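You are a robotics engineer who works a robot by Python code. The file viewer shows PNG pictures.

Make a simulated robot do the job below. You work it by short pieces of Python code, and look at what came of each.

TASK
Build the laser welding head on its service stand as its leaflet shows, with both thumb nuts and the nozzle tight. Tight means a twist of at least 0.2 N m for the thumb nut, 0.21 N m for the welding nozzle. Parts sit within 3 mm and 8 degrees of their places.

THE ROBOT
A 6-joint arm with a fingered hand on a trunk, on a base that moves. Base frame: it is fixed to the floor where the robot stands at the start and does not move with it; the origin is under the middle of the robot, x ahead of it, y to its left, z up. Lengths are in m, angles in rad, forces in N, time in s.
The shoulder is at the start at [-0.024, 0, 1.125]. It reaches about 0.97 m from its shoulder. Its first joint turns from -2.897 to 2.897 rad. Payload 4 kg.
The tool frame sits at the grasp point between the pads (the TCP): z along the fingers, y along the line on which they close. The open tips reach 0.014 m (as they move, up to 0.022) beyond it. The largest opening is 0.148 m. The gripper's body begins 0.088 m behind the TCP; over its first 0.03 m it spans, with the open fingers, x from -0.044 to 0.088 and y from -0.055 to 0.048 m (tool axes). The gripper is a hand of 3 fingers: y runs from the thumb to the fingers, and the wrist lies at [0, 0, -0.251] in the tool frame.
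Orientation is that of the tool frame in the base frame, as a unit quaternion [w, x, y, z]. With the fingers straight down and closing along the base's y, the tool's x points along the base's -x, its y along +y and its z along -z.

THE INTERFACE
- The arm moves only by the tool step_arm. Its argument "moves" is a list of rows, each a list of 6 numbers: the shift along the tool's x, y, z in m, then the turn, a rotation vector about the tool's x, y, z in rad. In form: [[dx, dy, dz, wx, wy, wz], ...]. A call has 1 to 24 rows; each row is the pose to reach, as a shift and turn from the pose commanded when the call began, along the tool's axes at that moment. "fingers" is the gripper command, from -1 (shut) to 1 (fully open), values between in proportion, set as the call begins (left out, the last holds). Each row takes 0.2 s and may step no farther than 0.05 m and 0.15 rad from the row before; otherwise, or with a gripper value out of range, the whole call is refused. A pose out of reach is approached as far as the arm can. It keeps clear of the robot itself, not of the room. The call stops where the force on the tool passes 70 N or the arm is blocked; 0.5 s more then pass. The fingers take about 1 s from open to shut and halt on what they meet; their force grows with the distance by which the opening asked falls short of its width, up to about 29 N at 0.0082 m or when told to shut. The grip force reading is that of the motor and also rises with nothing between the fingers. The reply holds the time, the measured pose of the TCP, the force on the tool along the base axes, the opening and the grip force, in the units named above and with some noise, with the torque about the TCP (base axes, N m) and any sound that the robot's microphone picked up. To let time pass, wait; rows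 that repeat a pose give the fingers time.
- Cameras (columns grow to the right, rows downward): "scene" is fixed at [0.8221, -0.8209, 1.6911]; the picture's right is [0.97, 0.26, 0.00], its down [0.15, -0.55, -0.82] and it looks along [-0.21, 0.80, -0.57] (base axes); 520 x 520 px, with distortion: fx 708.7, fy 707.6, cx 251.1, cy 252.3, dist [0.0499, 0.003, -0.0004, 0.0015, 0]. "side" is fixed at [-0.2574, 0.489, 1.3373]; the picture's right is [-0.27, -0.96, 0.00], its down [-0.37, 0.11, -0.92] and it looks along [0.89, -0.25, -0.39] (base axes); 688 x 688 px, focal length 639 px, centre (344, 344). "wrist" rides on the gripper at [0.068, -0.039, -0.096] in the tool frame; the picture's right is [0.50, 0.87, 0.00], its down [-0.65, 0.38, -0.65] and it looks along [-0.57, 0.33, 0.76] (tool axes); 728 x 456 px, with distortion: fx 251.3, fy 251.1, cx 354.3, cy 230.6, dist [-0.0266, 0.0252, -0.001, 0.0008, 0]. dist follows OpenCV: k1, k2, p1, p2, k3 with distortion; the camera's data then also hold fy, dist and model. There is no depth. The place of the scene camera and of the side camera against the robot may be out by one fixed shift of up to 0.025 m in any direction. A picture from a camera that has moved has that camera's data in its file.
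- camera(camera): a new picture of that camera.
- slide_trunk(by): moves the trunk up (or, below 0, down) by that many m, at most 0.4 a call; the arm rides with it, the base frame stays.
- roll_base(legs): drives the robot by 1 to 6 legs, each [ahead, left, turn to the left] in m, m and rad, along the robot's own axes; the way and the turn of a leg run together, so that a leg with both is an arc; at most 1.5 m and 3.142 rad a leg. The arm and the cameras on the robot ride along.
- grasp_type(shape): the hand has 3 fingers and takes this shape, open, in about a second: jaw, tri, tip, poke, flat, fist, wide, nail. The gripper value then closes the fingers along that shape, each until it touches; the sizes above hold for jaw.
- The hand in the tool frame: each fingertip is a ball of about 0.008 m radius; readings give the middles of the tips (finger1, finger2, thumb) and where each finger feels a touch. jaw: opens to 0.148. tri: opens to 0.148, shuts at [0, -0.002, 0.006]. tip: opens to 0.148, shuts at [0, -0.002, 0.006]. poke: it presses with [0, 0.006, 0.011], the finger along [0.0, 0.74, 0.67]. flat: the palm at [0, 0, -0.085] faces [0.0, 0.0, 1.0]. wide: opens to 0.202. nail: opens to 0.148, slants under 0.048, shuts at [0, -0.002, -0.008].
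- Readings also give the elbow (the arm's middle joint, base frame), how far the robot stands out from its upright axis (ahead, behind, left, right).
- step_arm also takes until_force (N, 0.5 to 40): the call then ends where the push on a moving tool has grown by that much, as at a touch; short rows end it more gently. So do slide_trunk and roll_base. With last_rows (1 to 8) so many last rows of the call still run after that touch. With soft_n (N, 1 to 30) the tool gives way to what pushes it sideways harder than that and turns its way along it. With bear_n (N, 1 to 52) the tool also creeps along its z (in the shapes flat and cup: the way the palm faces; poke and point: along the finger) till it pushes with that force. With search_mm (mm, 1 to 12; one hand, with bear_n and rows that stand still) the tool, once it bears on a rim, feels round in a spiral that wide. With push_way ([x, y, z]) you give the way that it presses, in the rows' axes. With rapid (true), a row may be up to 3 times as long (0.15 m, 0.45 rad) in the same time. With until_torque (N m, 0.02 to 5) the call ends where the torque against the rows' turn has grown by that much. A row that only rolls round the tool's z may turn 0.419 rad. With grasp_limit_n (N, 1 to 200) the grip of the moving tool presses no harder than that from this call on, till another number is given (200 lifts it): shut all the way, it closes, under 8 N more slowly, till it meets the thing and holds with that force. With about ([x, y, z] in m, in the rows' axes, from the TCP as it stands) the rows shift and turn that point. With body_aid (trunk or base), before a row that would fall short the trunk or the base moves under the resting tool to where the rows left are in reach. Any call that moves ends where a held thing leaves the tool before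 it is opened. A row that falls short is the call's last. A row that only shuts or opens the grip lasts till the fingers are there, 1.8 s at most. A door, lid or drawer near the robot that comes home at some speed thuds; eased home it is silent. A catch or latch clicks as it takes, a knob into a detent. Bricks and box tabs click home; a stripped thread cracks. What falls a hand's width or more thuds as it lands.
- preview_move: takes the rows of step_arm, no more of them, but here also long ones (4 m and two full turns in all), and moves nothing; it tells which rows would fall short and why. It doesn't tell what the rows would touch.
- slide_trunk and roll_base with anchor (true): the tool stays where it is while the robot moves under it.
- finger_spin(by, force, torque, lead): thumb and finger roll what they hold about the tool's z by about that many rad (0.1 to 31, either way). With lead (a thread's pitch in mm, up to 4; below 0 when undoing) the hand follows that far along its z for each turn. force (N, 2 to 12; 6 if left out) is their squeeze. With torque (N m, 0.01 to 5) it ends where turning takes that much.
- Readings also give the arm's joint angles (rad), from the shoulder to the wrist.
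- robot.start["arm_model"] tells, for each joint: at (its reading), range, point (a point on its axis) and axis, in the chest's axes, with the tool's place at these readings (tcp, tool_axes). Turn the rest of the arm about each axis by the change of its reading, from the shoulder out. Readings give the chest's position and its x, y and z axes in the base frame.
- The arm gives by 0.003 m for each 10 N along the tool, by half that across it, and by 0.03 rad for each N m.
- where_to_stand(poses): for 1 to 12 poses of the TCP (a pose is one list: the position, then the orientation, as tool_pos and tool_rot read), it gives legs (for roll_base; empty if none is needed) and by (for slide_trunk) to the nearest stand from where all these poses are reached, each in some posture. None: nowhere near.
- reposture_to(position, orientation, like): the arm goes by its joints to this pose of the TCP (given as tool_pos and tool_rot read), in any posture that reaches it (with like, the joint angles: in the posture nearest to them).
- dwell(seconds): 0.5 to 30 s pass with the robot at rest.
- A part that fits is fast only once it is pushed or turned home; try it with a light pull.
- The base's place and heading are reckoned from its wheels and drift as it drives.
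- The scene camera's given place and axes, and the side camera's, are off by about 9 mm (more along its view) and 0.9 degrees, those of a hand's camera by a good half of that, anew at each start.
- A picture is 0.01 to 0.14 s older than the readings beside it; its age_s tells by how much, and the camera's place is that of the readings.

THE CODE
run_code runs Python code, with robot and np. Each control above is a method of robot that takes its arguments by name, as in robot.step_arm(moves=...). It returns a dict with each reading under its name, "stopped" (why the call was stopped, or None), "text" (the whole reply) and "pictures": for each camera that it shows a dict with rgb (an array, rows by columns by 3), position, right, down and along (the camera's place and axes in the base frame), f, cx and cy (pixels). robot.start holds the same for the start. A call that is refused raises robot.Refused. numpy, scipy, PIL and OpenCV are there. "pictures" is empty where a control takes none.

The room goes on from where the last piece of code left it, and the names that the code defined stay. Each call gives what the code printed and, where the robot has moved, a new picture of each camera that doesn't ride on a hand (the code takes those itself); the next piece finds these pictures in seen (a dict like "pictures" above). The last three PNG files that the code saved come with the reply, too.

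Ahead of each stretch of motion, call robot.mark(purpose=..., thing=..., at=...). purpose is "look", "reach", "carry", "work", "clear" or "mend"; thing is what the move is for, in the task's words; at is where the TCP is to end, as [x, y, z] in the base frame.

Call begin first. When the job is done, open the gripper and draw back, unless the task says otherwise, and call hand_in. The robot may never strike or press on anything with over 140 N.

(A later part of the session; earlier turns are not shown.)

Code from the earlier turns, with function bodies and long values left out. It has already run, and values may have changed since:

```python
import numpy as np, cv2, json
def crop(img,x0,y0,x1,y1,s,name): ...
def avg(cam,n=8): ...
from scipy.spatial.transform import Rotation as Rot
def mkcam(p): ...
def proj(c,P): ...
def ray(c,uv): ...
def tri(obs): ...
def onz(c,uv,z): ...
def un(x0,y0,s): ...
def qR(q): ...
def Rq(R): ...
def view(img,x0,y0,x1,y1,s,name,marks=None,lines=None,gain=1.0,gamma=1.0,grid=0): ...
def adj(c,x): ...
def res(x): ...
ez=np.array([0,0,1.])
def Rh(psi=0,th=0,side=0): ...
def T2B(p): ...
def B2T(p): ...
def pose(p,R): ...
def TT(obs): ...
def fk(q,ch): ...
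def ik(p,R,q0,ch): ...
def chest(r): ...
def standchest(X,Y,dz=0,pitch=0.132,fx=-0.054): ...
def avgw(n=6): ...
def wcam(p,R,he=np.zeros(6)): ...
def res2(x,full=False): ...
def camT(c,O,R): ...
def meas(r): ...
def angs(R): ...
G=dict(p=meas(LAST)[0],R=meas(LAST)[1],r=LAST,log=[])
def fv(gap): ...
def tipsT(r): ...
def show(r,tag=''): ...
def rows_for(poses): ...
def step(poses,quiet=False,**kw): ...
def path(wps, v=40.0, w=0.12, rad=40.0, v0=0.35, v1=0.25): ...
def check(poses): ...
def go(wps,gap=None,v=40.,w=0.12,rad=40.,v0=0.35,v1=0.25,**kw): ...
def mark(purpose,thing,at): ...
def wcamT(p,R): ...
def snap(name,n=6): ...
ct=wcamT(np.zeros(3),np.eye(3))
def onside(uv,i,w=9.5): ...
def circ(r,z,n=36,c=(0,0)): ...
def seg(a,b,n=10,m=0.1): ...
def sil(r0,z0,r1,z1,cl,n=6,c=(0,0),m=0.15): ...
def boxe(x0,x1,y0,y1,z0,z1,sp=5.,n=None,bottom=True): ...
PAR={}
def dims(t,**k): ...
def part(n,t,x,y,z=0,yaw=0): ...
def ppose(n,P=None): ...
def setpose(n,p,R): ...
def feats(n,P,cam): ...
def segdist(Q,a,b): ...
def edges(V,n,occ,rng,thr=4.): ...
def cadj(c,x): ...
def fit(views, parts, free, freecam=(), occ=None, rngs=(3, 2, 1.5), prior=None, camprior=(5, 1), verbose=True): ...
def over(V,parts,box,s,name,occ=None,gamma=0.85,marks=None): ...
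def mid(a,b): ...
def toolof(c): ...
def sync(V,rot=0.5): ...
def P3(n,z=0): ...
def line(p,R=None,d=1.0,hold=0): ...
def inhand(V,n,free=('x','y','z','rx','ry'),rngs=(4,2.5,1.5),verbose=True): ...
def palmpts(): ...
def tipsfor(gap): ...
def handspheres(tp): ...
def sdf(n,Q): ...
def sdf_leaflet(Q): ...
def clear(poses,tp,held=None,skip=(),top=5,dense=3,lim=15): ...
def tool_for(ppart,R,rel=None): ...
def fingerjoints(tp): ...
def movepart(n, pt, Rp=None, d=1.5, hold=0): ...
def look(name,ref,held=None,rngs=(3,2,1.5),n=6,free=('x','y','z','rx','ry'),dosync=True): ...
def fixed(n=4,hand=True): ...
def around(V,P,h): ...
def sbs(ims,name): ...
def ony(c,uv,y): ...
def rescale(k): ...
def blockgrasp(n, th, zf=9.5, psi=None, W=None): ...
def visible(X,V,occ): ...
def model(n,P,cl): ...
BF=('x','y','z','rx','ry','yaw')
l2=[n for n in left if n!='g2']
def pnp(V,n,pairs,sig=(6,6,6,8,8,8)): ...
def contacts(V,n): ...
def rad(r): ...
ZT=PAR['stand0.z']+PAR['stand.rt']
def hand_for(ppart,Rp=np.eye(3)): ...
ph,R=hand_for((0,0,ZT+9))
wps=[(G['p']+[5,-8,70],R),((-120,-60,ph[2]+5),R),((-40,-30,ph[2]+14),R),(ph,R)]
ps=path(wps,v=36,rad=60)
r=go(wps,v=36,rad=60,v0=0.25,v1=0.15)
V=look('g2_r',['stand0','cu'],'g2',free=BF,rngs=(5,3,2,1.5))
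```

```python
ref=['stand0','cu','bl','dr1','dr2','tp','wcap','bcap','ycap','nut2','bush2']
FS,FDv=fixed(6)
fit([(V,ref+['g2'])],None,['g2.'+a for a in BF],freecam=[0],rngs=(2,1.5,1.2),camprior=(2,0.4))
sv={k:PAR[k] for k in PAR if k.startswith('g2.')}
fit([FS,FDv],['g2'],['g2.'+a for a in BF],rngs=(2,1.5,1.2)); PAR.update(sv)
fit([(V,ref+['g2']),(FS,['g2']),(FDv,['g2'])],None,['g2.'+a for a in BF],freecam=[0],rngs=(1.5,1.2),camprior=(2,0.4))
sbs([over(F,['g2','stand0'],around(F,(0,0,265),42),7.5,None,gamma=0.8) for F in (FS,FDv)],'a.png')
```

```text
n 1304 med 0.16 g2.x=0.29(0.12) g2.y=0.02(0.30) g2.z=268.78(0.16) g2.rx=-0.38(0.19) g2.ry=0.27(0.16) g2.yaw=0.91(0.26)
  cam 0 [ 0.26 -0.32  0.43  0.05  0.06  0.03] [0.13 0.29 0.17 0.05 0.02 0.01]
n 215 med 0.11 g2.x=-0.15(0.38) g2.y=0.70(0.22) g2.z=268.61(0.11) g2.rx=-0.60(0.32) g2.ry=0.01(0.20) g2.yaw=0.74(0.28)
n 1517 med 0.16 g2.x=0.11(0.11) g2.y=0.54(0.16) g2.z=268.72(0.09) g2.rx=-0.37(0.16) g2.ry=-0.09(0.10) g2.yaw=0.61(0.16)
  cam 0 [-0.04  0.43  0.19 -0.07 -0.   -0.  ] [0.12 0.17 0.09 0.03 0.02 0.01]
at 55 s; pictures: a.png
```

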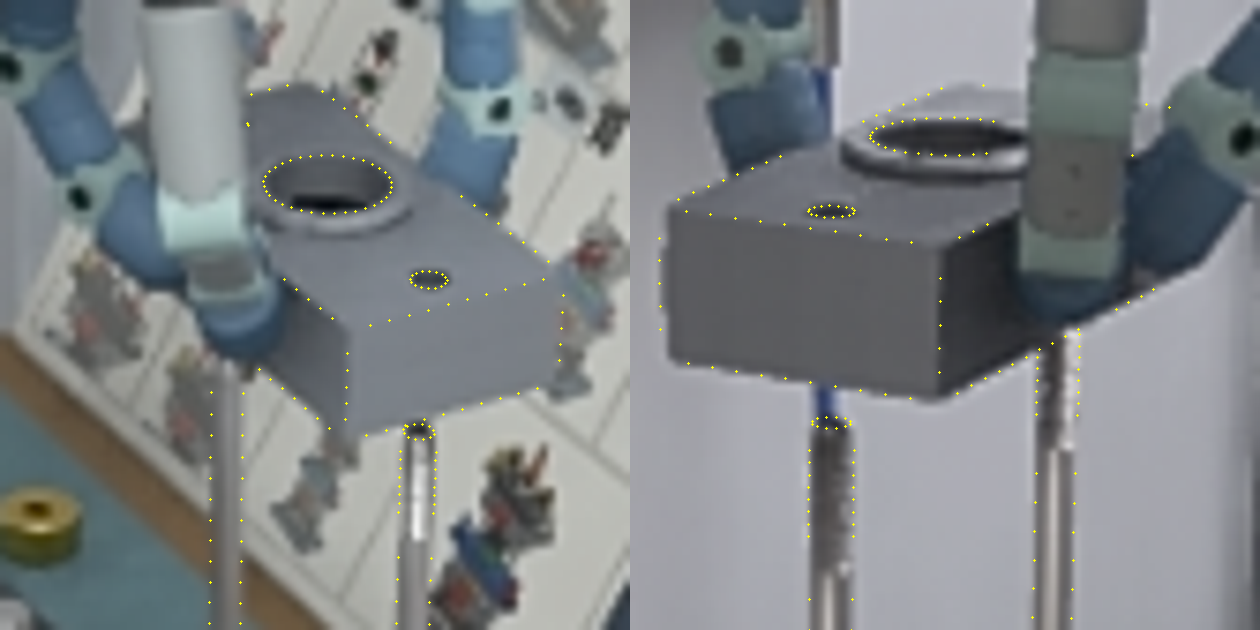

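```python
def relook(name,ref,held,free=BF,usefixed=True,rngs=(4,2.5,1.5),fn=4):
    V=look(name,ref,held,free=free,rngs=rngs,dosync=False); G['p'],_=toolof(V['cam'])
    vs=[(V,ref+[held])]
    if usefixed:
        G['F']=fixed(fn); vs+=[(F,[held]) for F in G['F']]
    fit(vs,None,[held+'.'+a for a in free],freecam=[0],rngs=(1.5,1.2),camprior=(2,0.4))
    p,R=toolof(V['cam']); pp,Rp=ppose(held); G['rel']=(R.T@(pp-p),R.T@Rp); sync(V)
    return V
import io,contextlib
def quiet(f,*a,keep=3,**k):
    s=io.StringIO()
    with contextlib.redirect_stdout(s): out=f(*a,**k)
    L=s.getvalue().strip().split('\n'); print('\n'.join(L[-keep:])); return out
sync(V)
r=step(movepart('g2',(0,0.1,ZT+2.5),Rot.from_euler('z',-0.1,degrees=True).as_matrix(),d=2))
V=quiet(relook,'g2_s',ref,'g2')
```

```text
vision [ -1.79 -19.71 290.14] [-3.27  9.14  0.25] minus meas [ 0.   -0.73  2.91] minus cmd [0.5  0.26 1.88]
 t 56.5 p [ -1.9 -20.4 279.6] ang [-4.52  9.45  0.3 ] cmd [ -2.1 -20.3 282. ] F [ 0.4 -1.  -1.9] M [-0.03  0.01  0.  ] gap 53.2 ff 13.1 stop None {'touch': [[0.0154, 0.0054, 0.0019], [-0.0408, 0.0241, 0.0057], [-0.0049, -0.0241, 0.0062]], "joints allow a turn about the tool's z of": [3.84, -2.094]}
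n 1489 med 0.15 g2.x=0.14(0.10) g2.y=-1.36(0.16) g2.z=260.12(0.09) g2.rx=0.13(0.16) g2.ry=0.04(0.10) g2.yaw=-0.16(0.15)
  cam 0 [-0.03  0.33  0.15 -0.06 -0.   -0.  ] [0.12 0.17 0.09 0.03 0.02 0.01]
vision [ -2.14 -21.56 281.41] [-4.33  9.66  0.05] minus meas [-0.23 -1.17  1.78] minus cmd [-0.02 -1.3  -0.55]
at 57 s; pictures: scene, side
```

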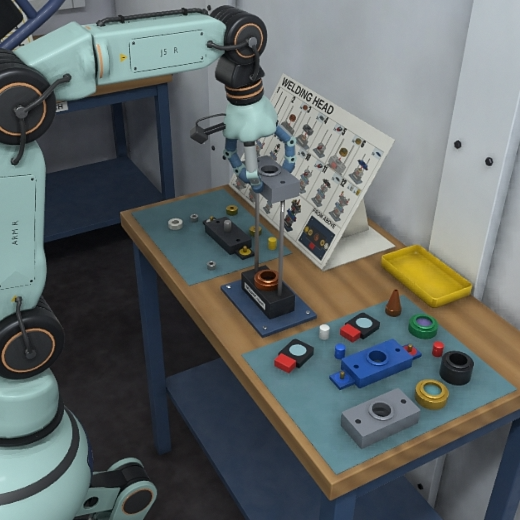

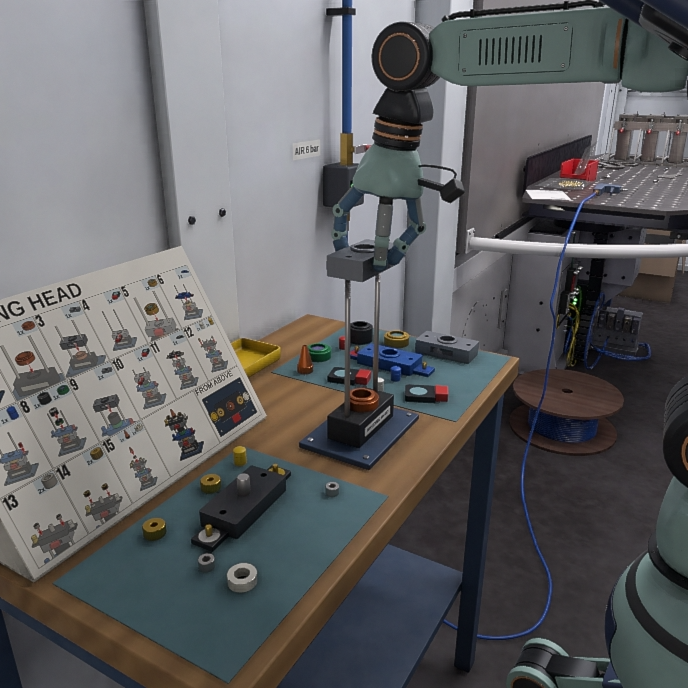

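```python
def descend(d_xy,depth,dz=1.0,nlat=2,f=4,dR=None,**kw):
    p0=G['p'].copy(); d=np.r_[d_xy,0.]; R=G['R'] if dR is None else dR@G['R']; n=int(np.ceil(depth/dz))
    ps=[(p0+d*(k+1)/nlat+[0,0,-0.3*(k+1)/nlat],R) for k in range(nlat)]+[(p0+d+[0,0,-0.3-(depth-0.3)*(k+1)/n],R) for k in range(n)]
    return step(ps,until_force=f,**kw)
r=descend([-0.1,1.4],10)
V=quiet(relook,'g2_t',ref,'g2')
```

```text
t 59.4 p [ -1.4 -18.8 269.3] ang [-4.4   9.29  0.33] cmd [ -2.2 -20.2 271.4] F [ 0.2  0.1 -3. ] M [-0.08 -0.    0.02] gap 53.0 ff 12.8 stop None {'touch': [[0.0158, 0.0043, 0.0024], [-0.0401, 0.0244, 0.0044], [-0.0049, -0.0249, 0.0055]], "joints allow a turn about the tool's z of": [3.84, -2.094]}
n 1456 med 0.16 g2.x=0.34(0.11) g2.y=-0.70(0.16) g2.z=248.35(0.09) g2.rx=0.07(0.16) g2.ry=-0.46(0.10) g2.yaw=0.31(0.16)
  cam 0 [-0.04  0.48  0.24 -0.08 -0.   -0.  ] [0.12 0.17 0.09 0.03 0.02 0.01]
vision [ -2.52 -20.33 270.03] [-4.15  9.34  0.14] minus meas [-1.14 -1.5   0.7 ] minus cmd [-0.27 -0.16 -1.38]
at 59 s; pictures: scene, side
```

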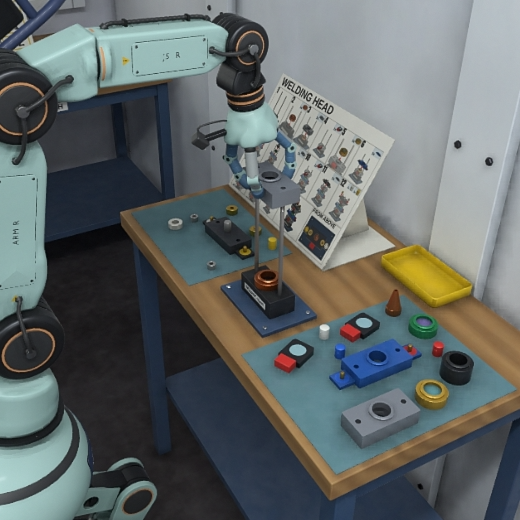

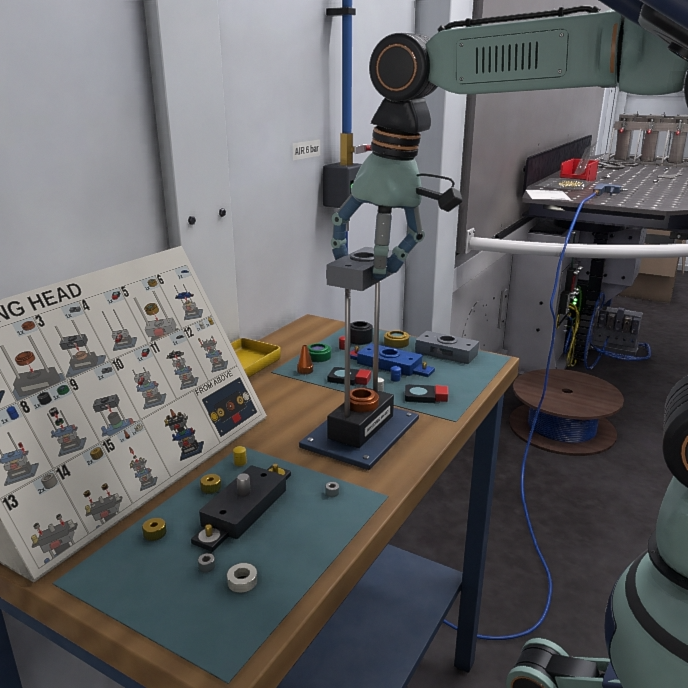

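```python
for dt in (0,0.5,1.0):
    Rp=Rot.from_euler('x',dt,degrees=True).as_matrix(); print(dt,clear([hand_for((0,-0.5,z),Rp) for z in (200,150,100,61)],V['tips'],top=2))
Rp=Rot.from_euler('xz',[0.6,0.3],degrees=True).as_matrix()
r=step(movepart('g2',(0,-0.4,158),Rp,d=5),until_force=5)
V=quiet(relook,'g2_u',ref,'g2'); print(clear([(G['p']-[0,0,z],G['R']) for z in (0,10,20,40)],V['tips'],top=2))
over(V,['g2','stand0'],(130,0,590,456),2,'a.png',gamma=0.75)
```

```text
0 f1-g2 -23.6@1; palm-g2 -13.8@1
0.5 f1-g2 -23.6@1; palm-g2 -13.8@2
1.0 f1-g2 -23.7@1; palm-g2 -13.8@1
 t 63.6 p [ -2.9 -18.  178.7] ang [-4.52  9.77 -0.18] cmd [ -2.7 -20.2 179.5] F [ 0.9  0.8 -3.5] M [-0.1   0.04 -0.03] gap 51.9 ff 12.5 stop None {'touch': [[0.0143, 0.0044, 0.003], [-0.0401, 0.0225, 0.005], [-0.0051, -0.0253, 0.006]], "joints allow a turn about the tool's z of": [3.84, -2.094]}
n 1302 med 0.19 g2.x=-0.13(0.11) g2.y=-0.19(0.17) g2.z=158.91(0.10) g2.rx=1.43(0.17) g2.ry=-0.37(0.14) g2.yaw=0.25(0.19)
  cam 0 [-0.02  0.43  0.34 -0.12  0.   -0.  ] [0.07 0.13 0.08 0.03 0.01 0.01]
vision [ -3.26 -20.03 180.36] [-4.24  9.79 -0.12] minus meas [-0.32 -2.02  1.64] minus cmd [-0.58  0.2   0.84]
d1-g2 -4.9@2; t1-g2 -4.5@2
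at 64 s; pictures: scene, side, a.png
```

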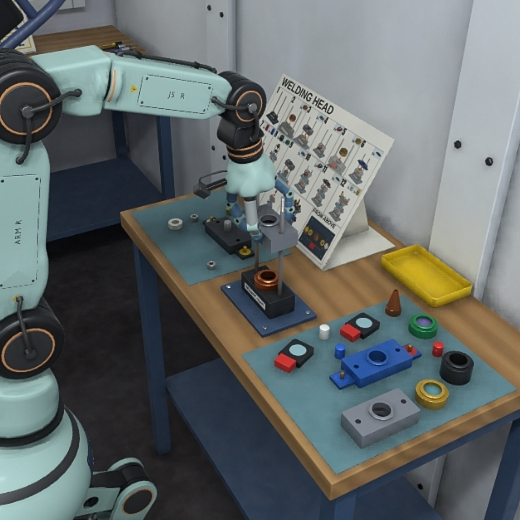

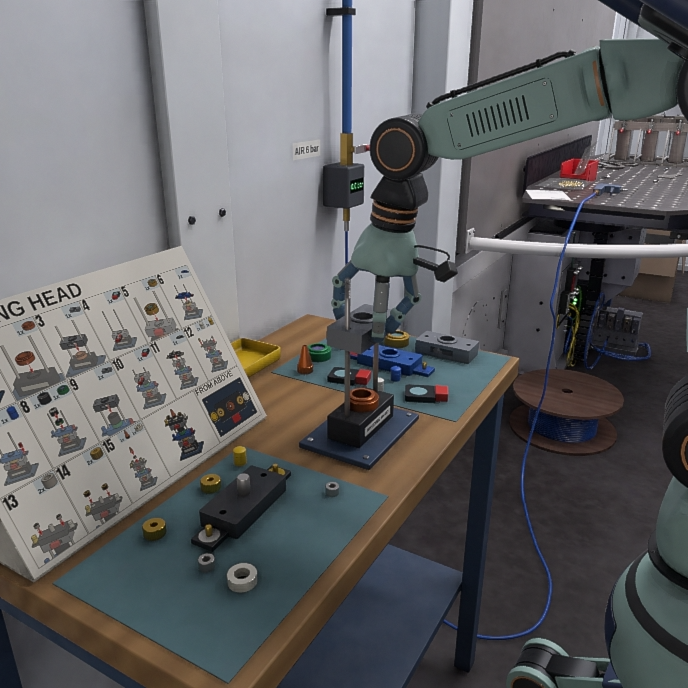

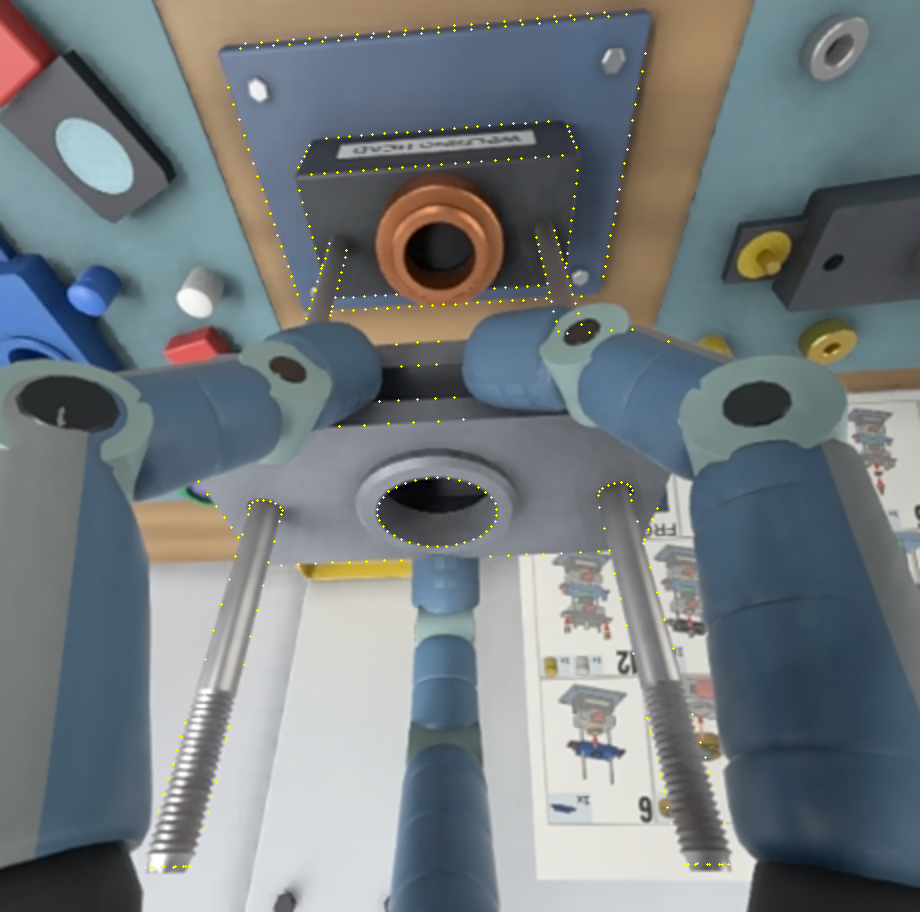

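```python
print(clear([(G['p']-[0,0,z],G['R']) for z in (0,10,20,40,90)],V['tips'],skip=['g2'],top=2))
p0=G['p'].copy(); zs=[3,6,9,12,15,18,21,25,30,35,40,45,50,55,60,65,70,75,80,84,87,89]
r=step([(p0+[0,0,-z],G['R']) for z in zs],until_force=4)
V=quiet(relook,'g2_v',ref,'g2'); print(clear([(G['p'],G['R'])],V['tips'],skip=['g2'],top=2))
```

```text
palm-stand0 2.0@2
 t 68.5 p [ -2.2 -18.2  88.2] ang [-4.63  9.87 -0.54] cmd [ -3.3 -20.   91.4] F [-0.6 -0.9 -2.5] M [-0.07  0.01 -0.07] gap 52.1 ff 13.3 stop None {'touch': [[0.0162, 0.0055, 0.003], [-0.0401, 0.0227, 0.0053], [-0.0048, -0.0269, 0.0066]], "joints allow a turn about the tool's z of": [3.84, -2.094]}
n 796 med 0.21 g2.x=-0.38(0.10) g2.y=0.48(0.17) g2.z=69.33(0.10) g2.rx=1.66(0.17) g2.ry=-1.09(0.14) g2.yaw=0.22(0.20)
  cam 0 [ 0.02  0.02  0.02 -0.01  0.    0.01] [0.07 0.09 0.08 0.04 0.01 0.01]
vision [ -3.47 -19.45  90.93] [-4.36  9.86 -0.54] minus meas [-1.31 -1.25  2.7 ] minus cmd [-0.21  0.57 -0.43]
palm-stand0 1.9@0
at 69 s; pictures: scene, side
```

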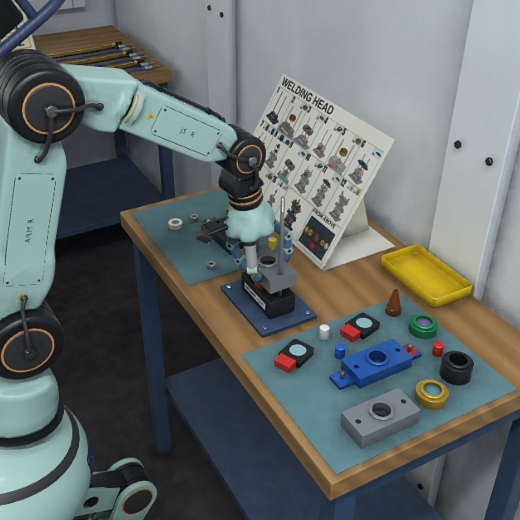

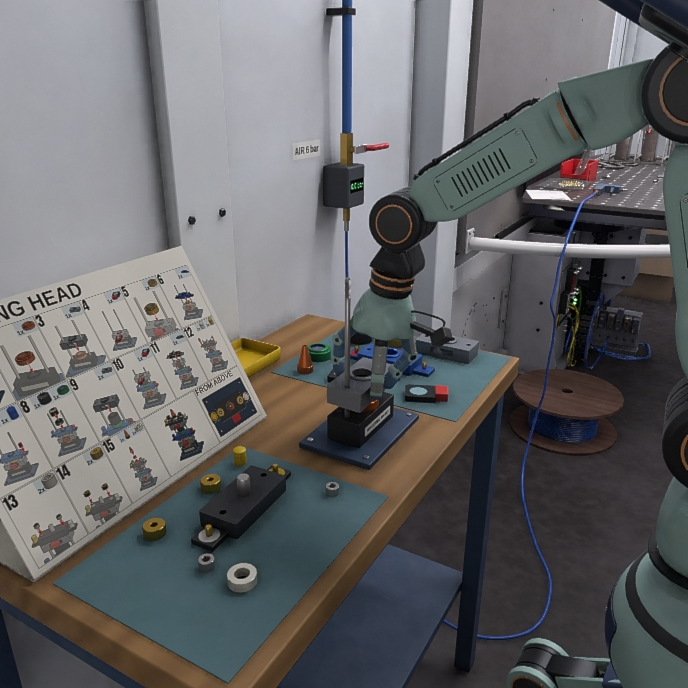

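```python
r=descend([0.2,-0.3],12,dz=1.2,nlat=1,f=7)
V=quiet(relook,'g2_w',ref,'g2')
```

```text
t 71.3 p [ -1.8 -18.7  81.5] ang [-4.52  9.87 -0.53] cmd [ -1.8 -18.7  81.5] F [ 0.3  0.3 -2.2] M [-0.09 -0.02 -0.05] gap 53.4 ff 12.7 stop stopped in row 11: the force on the tool changed by as much as was asked; the commanded pose now lies on the row's line, as far along as the tool got {'touch': [[0.0149, 0.0044, 0.0025], [-0.0399, 0.0229, 0.0055], [-0.0042, -0.0265, 0.008]], "joints allow a turn about the tool's z of": [3.84, -2.094], 'stopped in row 11': "the force on the tool changed by as much as was asked; the commanded pose now lies on the row's line, as far along as the tool got"}
n 759 med 0.2 g2.x=-0.61(0.09) g2.y=-0.19(0.16) g2.z=62.37(0.10) g2.rx=0.84(0.17) g2.ry=-0.39(0.13) g2.yaw=0.71(0.18)
  cam 0 [ 0.01  0.01  0.03 -0.01  0.    0.01] [0.07 0.09 0.09 0.04 0.01 0.02]
vision [ -3.66 -19.91  83.25] [-4.31  9.87 -0.56] minus meas [-1.86 -1.21  1.72] minus cmd [-1.86 -1.21  1.72]
at 71 s; pictures: scene, side
```

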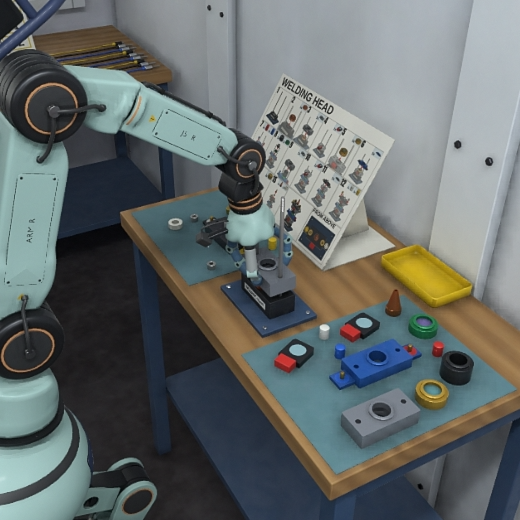

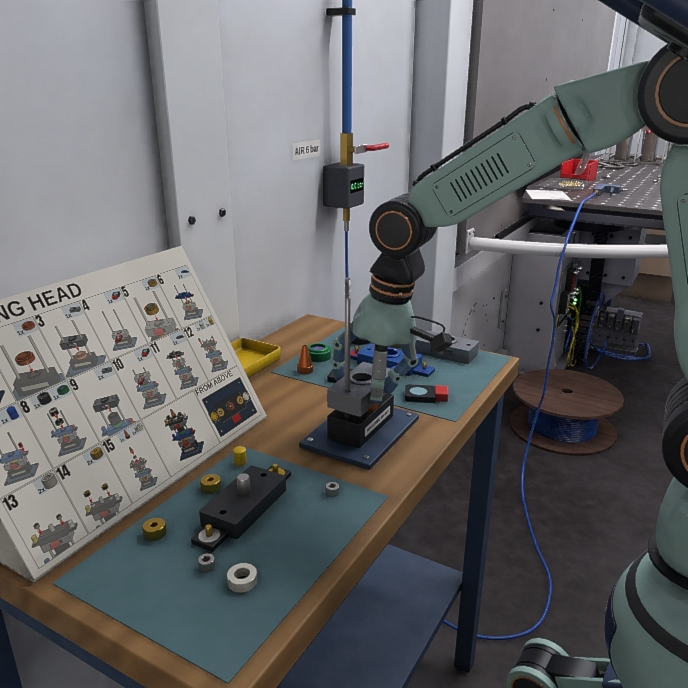

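```python
mark('clear','grey drawer block',(-3,-60,118))
G.pop('rel',None)
r=step([(G['p'],G['R'])],fingers=fv(98),grasp_limit_n=200); print(rad(r))
def drawergrasp(n,y=-42.,z=8.6,th=0.,r_=24.5):
    p,Rp=ppose(n); psi=PAR[n+'.yaw']-180; R=Rh(psi,th); c=p+Rp@np.array([0,y-r_/2,z])
    return c-R@ez*6,R
pg,Rg=drawergrasp('dr1'); print(pg,angs(Rg),clear([(pg,Rg)],48,top=5))
PAR.update({'g2.z':61.9,'g2.rx':0.,'g2.ry':0.})
wps=[(G['p']+[0,0,26],G['R']),((0,-50,122),Rh(-3,9)),((10,-105,125),Rh(-10,6)),((110,-115,110),Rh(-80,0)),((172,-90,85),Rh(-140,0)),(pg+[0,0,42],Rg)]
ps=path(wps,v=36,w=0.14,rad=30,v0=0.2); print(check(ps)); print(clear([(G['p'],G['R'])]+ps,98,top=6))
```

```text
t 72.9 p [ -4.6 -19.6  81.9] ang [-4.52  9.94 -0.62] cmd [ -3.7 -19.9  83.2] F [0.2 0.4 0.9] M [ 0.02 -0.04  0.01] gap 99.3 ff 0.0 stop None {'mean force': [0.31, 0.2, -0.23], "joints allow a turn about the tool's z of": [3.84, -2.094]}
[[57.2, -1.3, 5.7], [58.1, -0.4, 4.5], [56.8, -0.4, 5.4]]
[175.285  -76.8277  14.6   ] [-156.29    0.      0.  ] t0-mat 0.6@0; t1-mat 0.6@0; t2-mat 0.6@0; t2-dr1 3.5@0; t0-dr1 3.5@0
{'n': 25, 'err': np.float64(0.0), 'margin': array([2.44, 1.18, 0.42, 2.75, 0.97, 1.82]), 'q6': np.float64(0.79), 'dq': np.float64(0.13), 'end': array([0.42, 0.03, 2.  , 0.11, 0.92, 1.18])}
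t1-g2 0.8@0; d1-g2 1.5@0; palm-stand0 2.2@1; t0-g2 6.0@0; d0-g2 6.7@0; f0-g2 10.3@0
at 73 s; pictures: scene, side
```

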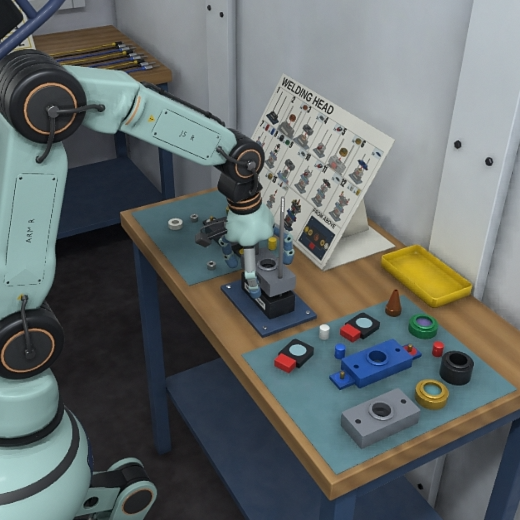

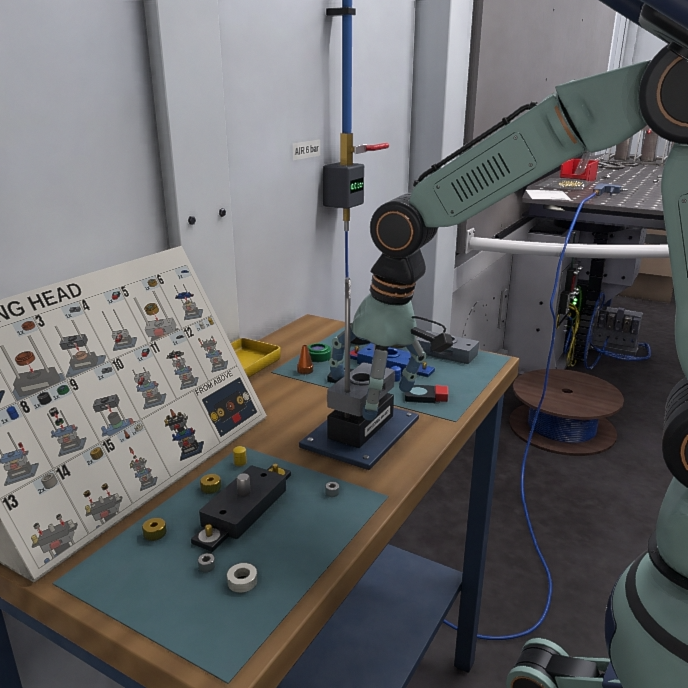

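```python
k=7
r=step(ps[:k],quiet=True); print(G['p'])
mark('reach','protective glass drawer',pg)
r=step(ps[k:],fingers=fv(48))
refR=['dr1','bl','bcap','wcap','stand0','g1','g2']
V=look('d1_h',refR,rngs=(6,4,2.5,1.5))
over(V,refR,(0,0,728,456),1.6,'a.png',gamma=0.8)
```

```text
[  35.1542 -107.5154  121.2269]
 t 78.7 p [176.2 -75.5  55.7] ang [-156.24    0.24    0.1 ] cmd [175.3 -76.8  56.6] F [-0.3 -0.4 -0.1] M [ 0.02 -0.01 -0.02] gap 47.4 ff 0.0 stop None {"joints allow a turn about the tool's z of": [1.745, -4.189]}
d1_h meas [176.2 -75.5  55.7] [-156.24    0.24    0.1 ] from cam [177.2 -76.1  55.3] [-156.47    0.26   -0.  ] cmd [175.3 -76.8  56.6] [-156.29    0.      0.  ]
n 218 med 0.21 
  cam 0 [-1.44  0.69  0.83 -0.04  0.02  0.32] [0.15 0.42 0.15 0.16 0.05 0.03]
vision [174.76 -75.63  57.02] [-156.01    0.19    0.07] minus meas [-1.49 -0.12  1.3 ] minus cmd [-0.53  1.2   0.42]
at 79 s; pictures: scene, side, a.png
```

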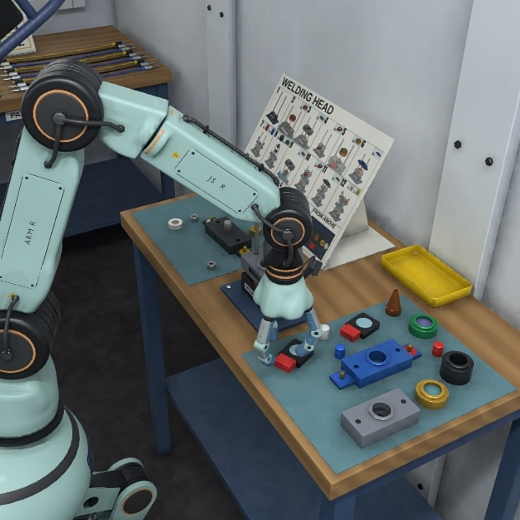

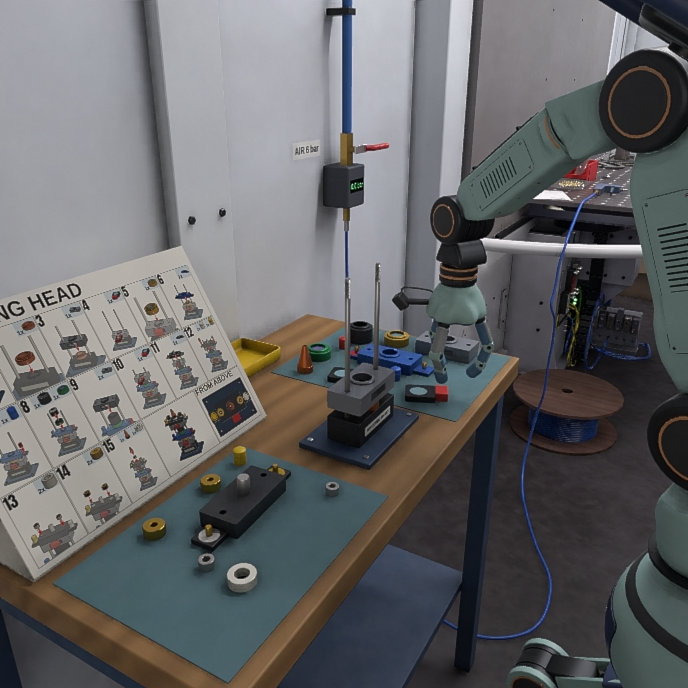

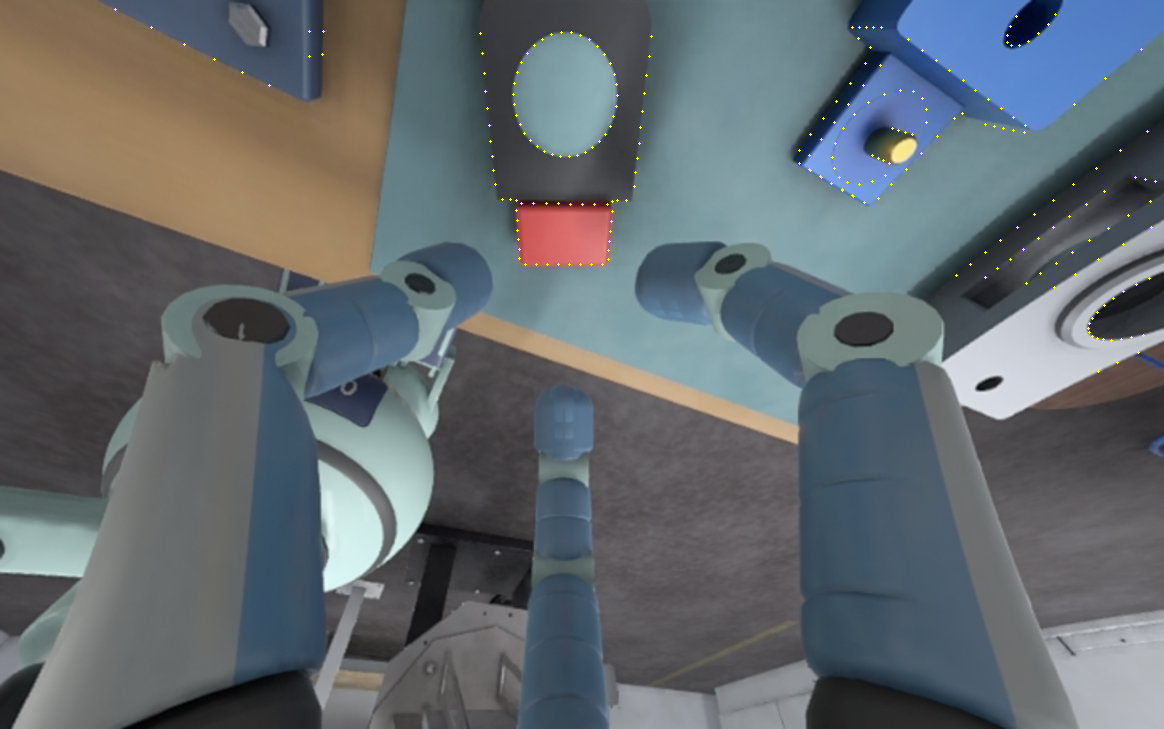

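```python
pg,Rg=drawergrasp('dr1',y=-41.5,z=9.3)
r=step(path([(pg+[0,0,15],Rg),(pg,Rg)],v=16,rad=10,v1=0.12))
V=look('d1_p',refR,rngs=(4,2.5,1.5)); print(pg); contacts(V,'dr1')
```

```text
t 80.2 p [177.3 -77.3  13.7] ang [-156.24   -0.15   -0.17] cmd [175.1 -76.4  15.3] F [0.3 0.9 0.4] M [0.02 0.01 0.  ] gap 47.4 ff 0.1 stop None {"joints allow a turn about the tool's z of": [1.745, -4.189]}
d1_p meas [177.3 -77.3  13.7] [-156.24   -0.15   -0.17] from cam [177.1 -74.9  13.5] [-156.24   -0.11   -0.4 ] cmd [175.1 -76.4  15.3] [-156.29    0.      0.  ]
n 150 med 0.21 
  cam 0 [-0.92  0.15  0.96  0.17 -0.04  0.34] [0.1  0.29 0.12 0.16 0.05 0.04]
vision [175.44 -75.67  15.41] [-155.91   -0.23   -0.29] minus meas [-1.89  1.59  1.68] minus cmd [0.36 0.7  0.11]
[175.0839 -76.3699  15.3   ]
tips in part [[27.7, -37.9, 9.6], [1.3, -84.2, 8.7], [-27.1, -37.5, 9.2]] touch []
at 80 s; pictures: scene, side
```

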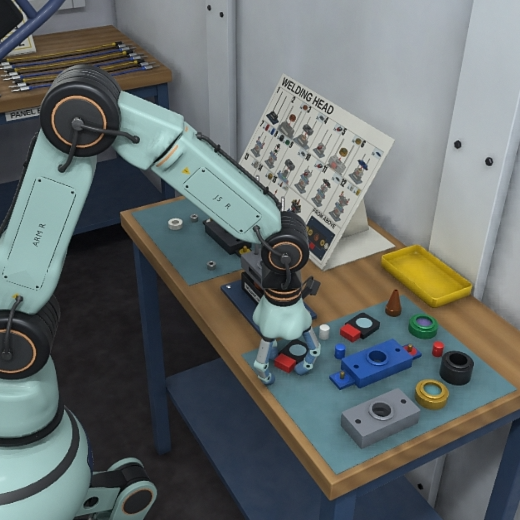

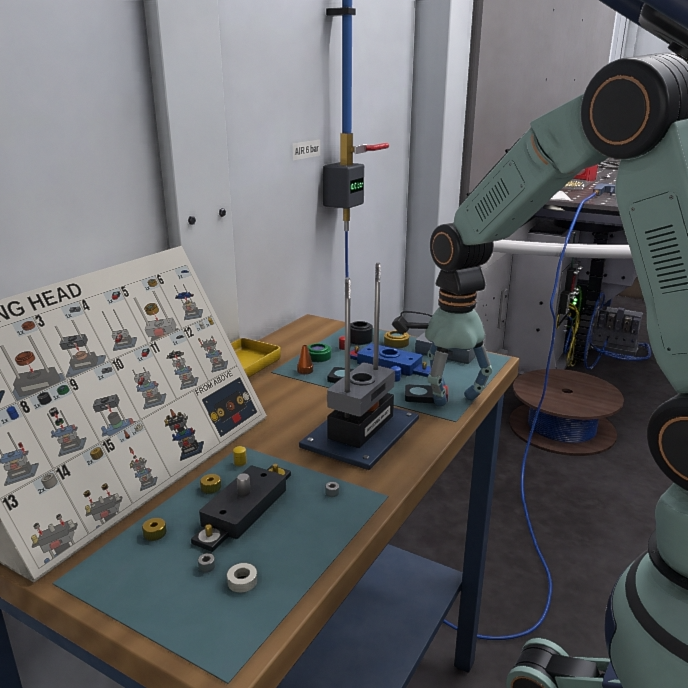

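```python
r=step(line(G['p']+[0,0,-0.8],None,0.8,hold=4),fingers=fv(22),grasp_limit_n=14); print(rad(r))
G.pop('rel',None); refR=['bl','bcap','wcap','stand0','g1']
V=snap('d1_g'); V['cam']=wcamT(G['p'],G['R']); inhand(V,'dr1',free=BF,rngs=(8,5,3,1.5)); contacts(V,'dr1')
over(V,['dr1'],(200,0,510,280),3,'a.png',gamma=0.8,marks=list(proj(ct,V['tips'])))
```

```text
t 81.9 p [178.4 -75.9  12.8] ang [-156.24   -0.23   -0.26] cmd [175.4 -75.7  14.6] F [ 0.5  0.1 -0.3] M [-0.02 -0.01 -0.02] gap 32.4 ff 13.4 stop None {'mean force': [0.01, 0.04, -0.08], 'touch': [[0.0155, 0.0099, 0.0041], [-0.0004, 0.001, -0.0022], [0.0018, -0.019, 0.0048]], "joints allow a turn about the tool's z of": [1.745, -4.189]}
[[22.7, 4.7, 4.1], [7.2, -0.1, -2.1], [23.4, -0.7, 5.7]]
d1_g meas [178.4 -75.9  12.8] [-156.24   -0.23   -0.26] from cam [176.9 -75.6  13.3] [-156.27   -0.11   -0.33] cmd [175.4 -75.7  14.6] [-156.08   -0.16   -0.24]
n 23 med 0.14 dr1.x=152.54(0.53) dr1.y=-29.02(0.38) dr1.z=-0.68(0.89) dr1.rx=-5.75(1.28) dr1.ry=0.04(3.42) dr1.yaw=28.15(0.92)
in hand (right,fwd,along) [  2.09 -51.88  15.42] lean fwd -5.41 side -2.62 yaw -175.89
tips in part [[20.2, -47.1, 8.2], [-3.0, -60.4, 12.0], [-21.9, -40.0, 5.0]] touch [[14.6, -45.5, 8.0], [-1.9, -54.2, 12.7], [-16.9, -40.5, 6.1]]
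at 82 s; pictures: scene, side, a.png
```

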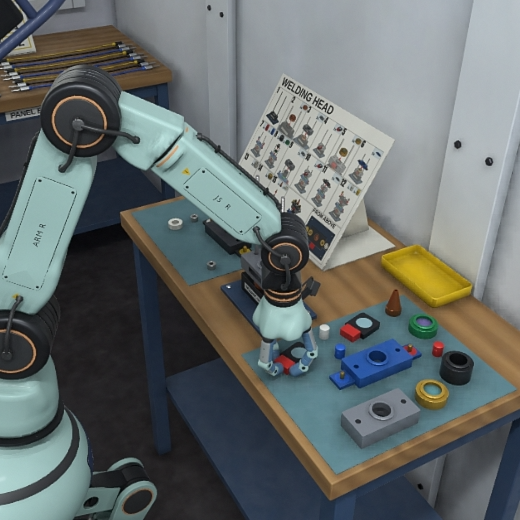

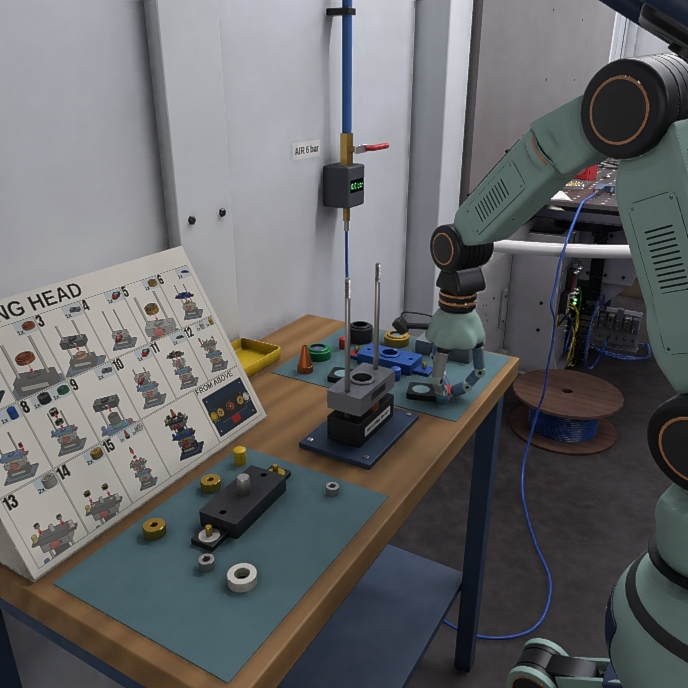

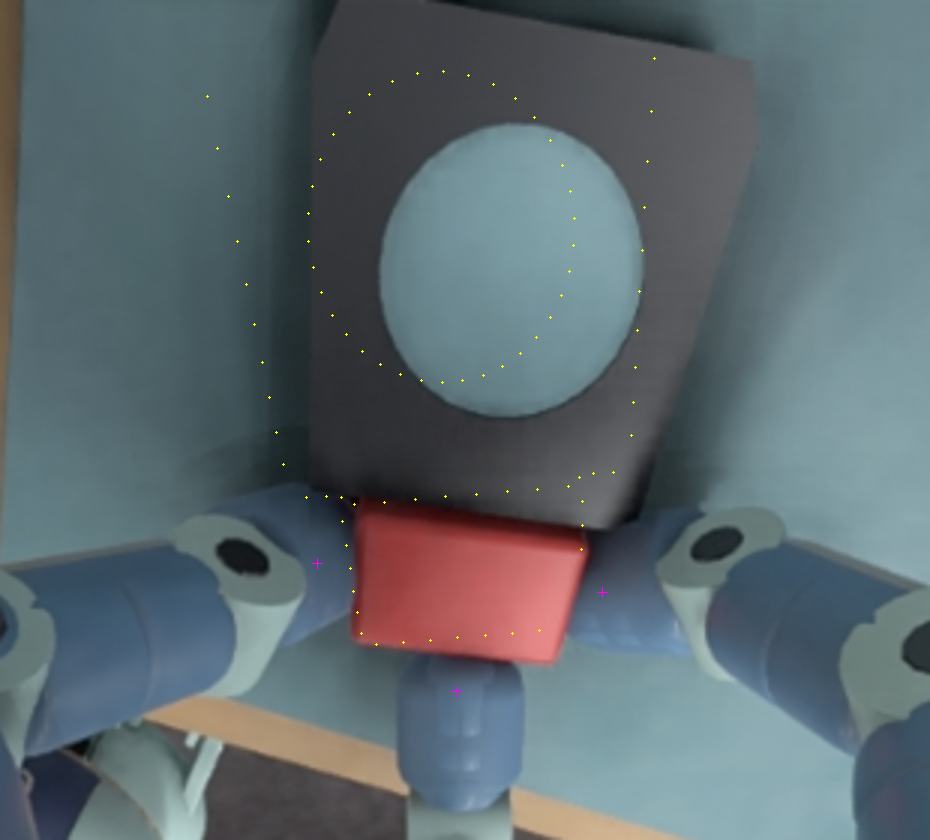

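```python
u3=un(200,0,3); hw=PAR['drawer.hw']/2-0.5; y0=PAR['drawer.y0']; y2=y0-PAR['drawer.hl']+0.5; hh=PAR['drawer.hh']; Ht=PAR['drawer.H']
PAR.update({'dr1.yaw':15.,'dr1.rx':0.,'dr1.z':1.})
pnp(V,'dr1',[((0,0,Ht),u3(511,274)),((-hw,y0,hh),u3(360,505)),((hw,y0,hh),u3(586,537)),((hw,y2,hh),u3(555,661)),((-hw,y2,hh),u3(353,637)),((-22.6,y0,Ht),u3(310,487)),((19.5,23,Ht),u3(752,62))])
inhand(V,'dr1',free=BF,rngs=(4,2.5,1.5)); contacts(V,'dr1')
over(V,['dr1'],(200,0,510,280),2.5,'a.png',gamma=0.8,marks=list(proj(ct,V['tips'])))
FS,FDv=fixed(4); sbs([over(F,['dr1'],around(F,P3('dr1',10)+[8,-20,0],36),8,None,gamma=0.8) for F in (FS,FDv)],'b.png')
```

```text
pnp [161.9 -28.9  -1.   -4.3  -0.7  15.4] 5.1
n 74 med 0.13 dr1.x=161.44(0.18) dr1.y=-28.76(0.10) dr1.z=0.68(0.27) dr1.rx=-1.90(0.48) dr1.ry=-1.09(1.08) dr1.yaw=16.79(0.26)
in hand (right,fwd,along) [ -6.16 -48.51  14.09] lean fwd -2.34 side -0.02 yaw 172.89
tips in part [[20.9, -39.3, 8.3], [1.0, -56.7, 13.9], [-21.9, -40.8, 6.8]] touch [[15.1, -38.8, 8.3], [0.7, -50.3, 14.3], [-16.9, -40.2, 7.7]]
at 82 s; pictures: a.png, b.png
```

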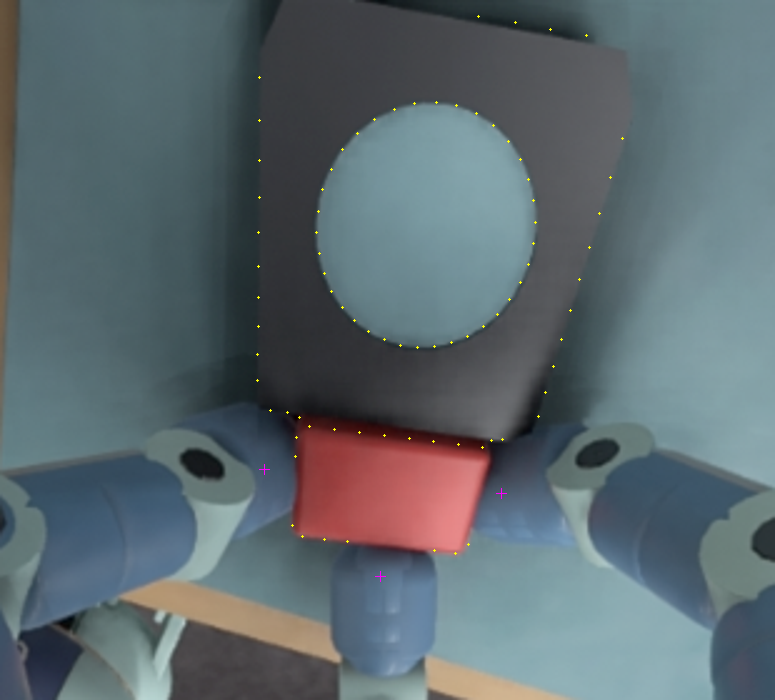

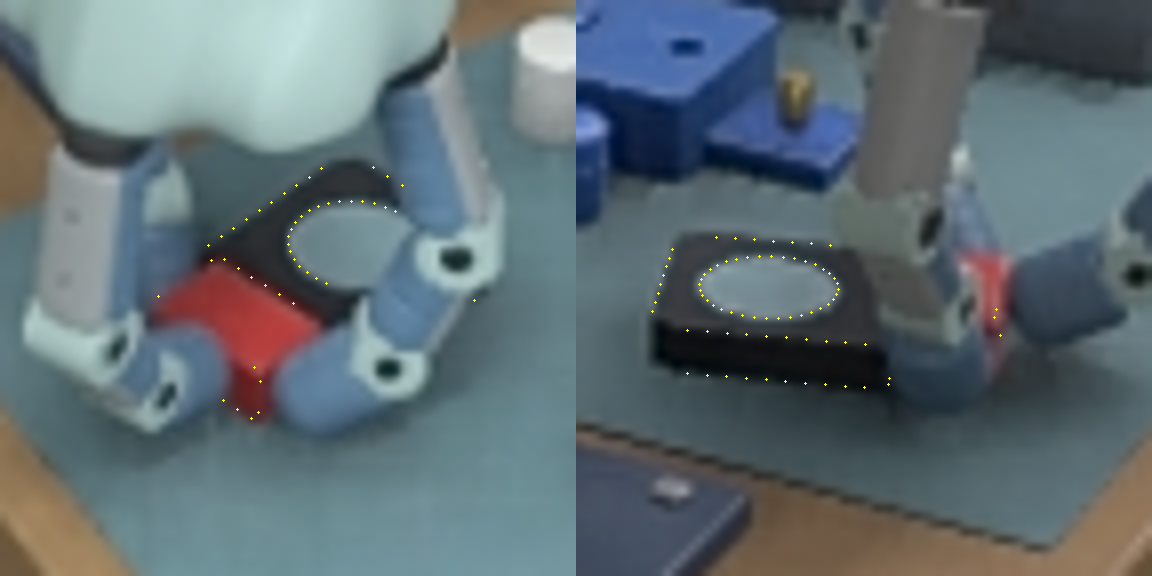

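```python
PAR['drawer.y1']=21.5
fit([V]+[FS,FDv],['dr1'],['dr1.'+a for a in BF]+['drawer.y1','drawer.y0','drawer.hl'],rngs=(3,2,1.5),prior={'drawer.y0':0.3,'drawer.hl':0.3}); G.pop('rel'); inhand(V,'dr1',free=BF,rngs=(1.5,))
mark('carry','protective glass drawer',(0,-50,86))
r=step(line(G['p']+[0,0,12],None,3,hold=2)); print(rad(r))
V=snap('d1_l'); V['cam']=wcamT(G['p'],G['R']); inhand(V,'dr1',free=BF,rngs=(6,4,2.5,1.5)); contacts(V,'dr1')
over(V,['dr1'],(200,0,510,280),2,'a.png',gamma=0.8,marks=list(proj(ct,V['tips'])))
```

```text
n 201 med 0.11 dr1.x=161.51(0.08) dr1.y=-28.63(0.09) dr1.z=0.63(0.14) dr1.rx=-0.81(0.42) dr1.ry=-1.46(0.45) dr1.yaw=16.62(0.20) drawer.y1=22.54(0.08) drawer.y0=-28.52(0.14) drawer.hl=21.34(0.20)
n 77 med 0.13 dr1.x=161.47(0.14) dr1.y=-28.61(0.08) dr1.z=0.74(0.22) dr1.rx=-0.74(0.47) dr1.ry=-1.25(0.82) dr1.yaw=16.57(0.22)
in hand (right,fwd,along) [ -6.24 -48.64  14.03] lean fwd -1.34 side 0.61 yaw 172.66
 t 83.2 p [176.5 -76.9  24. ] ang [-156.24   -0.15   -0.17] cmd [175.4 -75.7  26.6] F [ 0.2  0.5 -1.2] M [-0.02 -0.04  0.02] gap 31.8 ff 14.3 stop None {'mean force': [0.06, -0.21, -0.49], 'touch': [[0.0173, 0.008, 0.0051], None, [0.0028, -0.0203, 0.0053]], "joints allow a turn about the tool's z of": [1.745, -4.189]}
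[[24.5, -0.0, 5.0], [5.2, -0.1, -3.0], [23.6, -0.2, 6.3]]
d1_l meas [176.5 -76.9  24. ] [-156.24   -0.15   -0.17] from cam [176.1 -77.   24.8] [-156.32   -0.01   -0.39] cmd [175.4 -75.7  26.6] [-156.08   -0.16   -0.24]
n 22 med 0.21 dr1.x=160.47(0.38) dr1.y=-28.23(0.28) dr1.z=10.86(0.72) dr1.rx=-1.31(1.13) dr1.ry=-1.46(2.37) dr1.yaw=17.99(0.81)
in hand (right,fwd,along) [ -5.47 -49.39  15.91] lean fwd -1.95 side 0.56 yaw 174.10
tips in part [[19.6, -35.6, 9.5], [0.5, -55.5, 17.1], [-21.9, -40.5, 8.6]] touch [[14.1, -37.5, 9.4], None, [-17.6, -39.2, 9.6]]
at 83 s; pictures: scene, side, a.png
```

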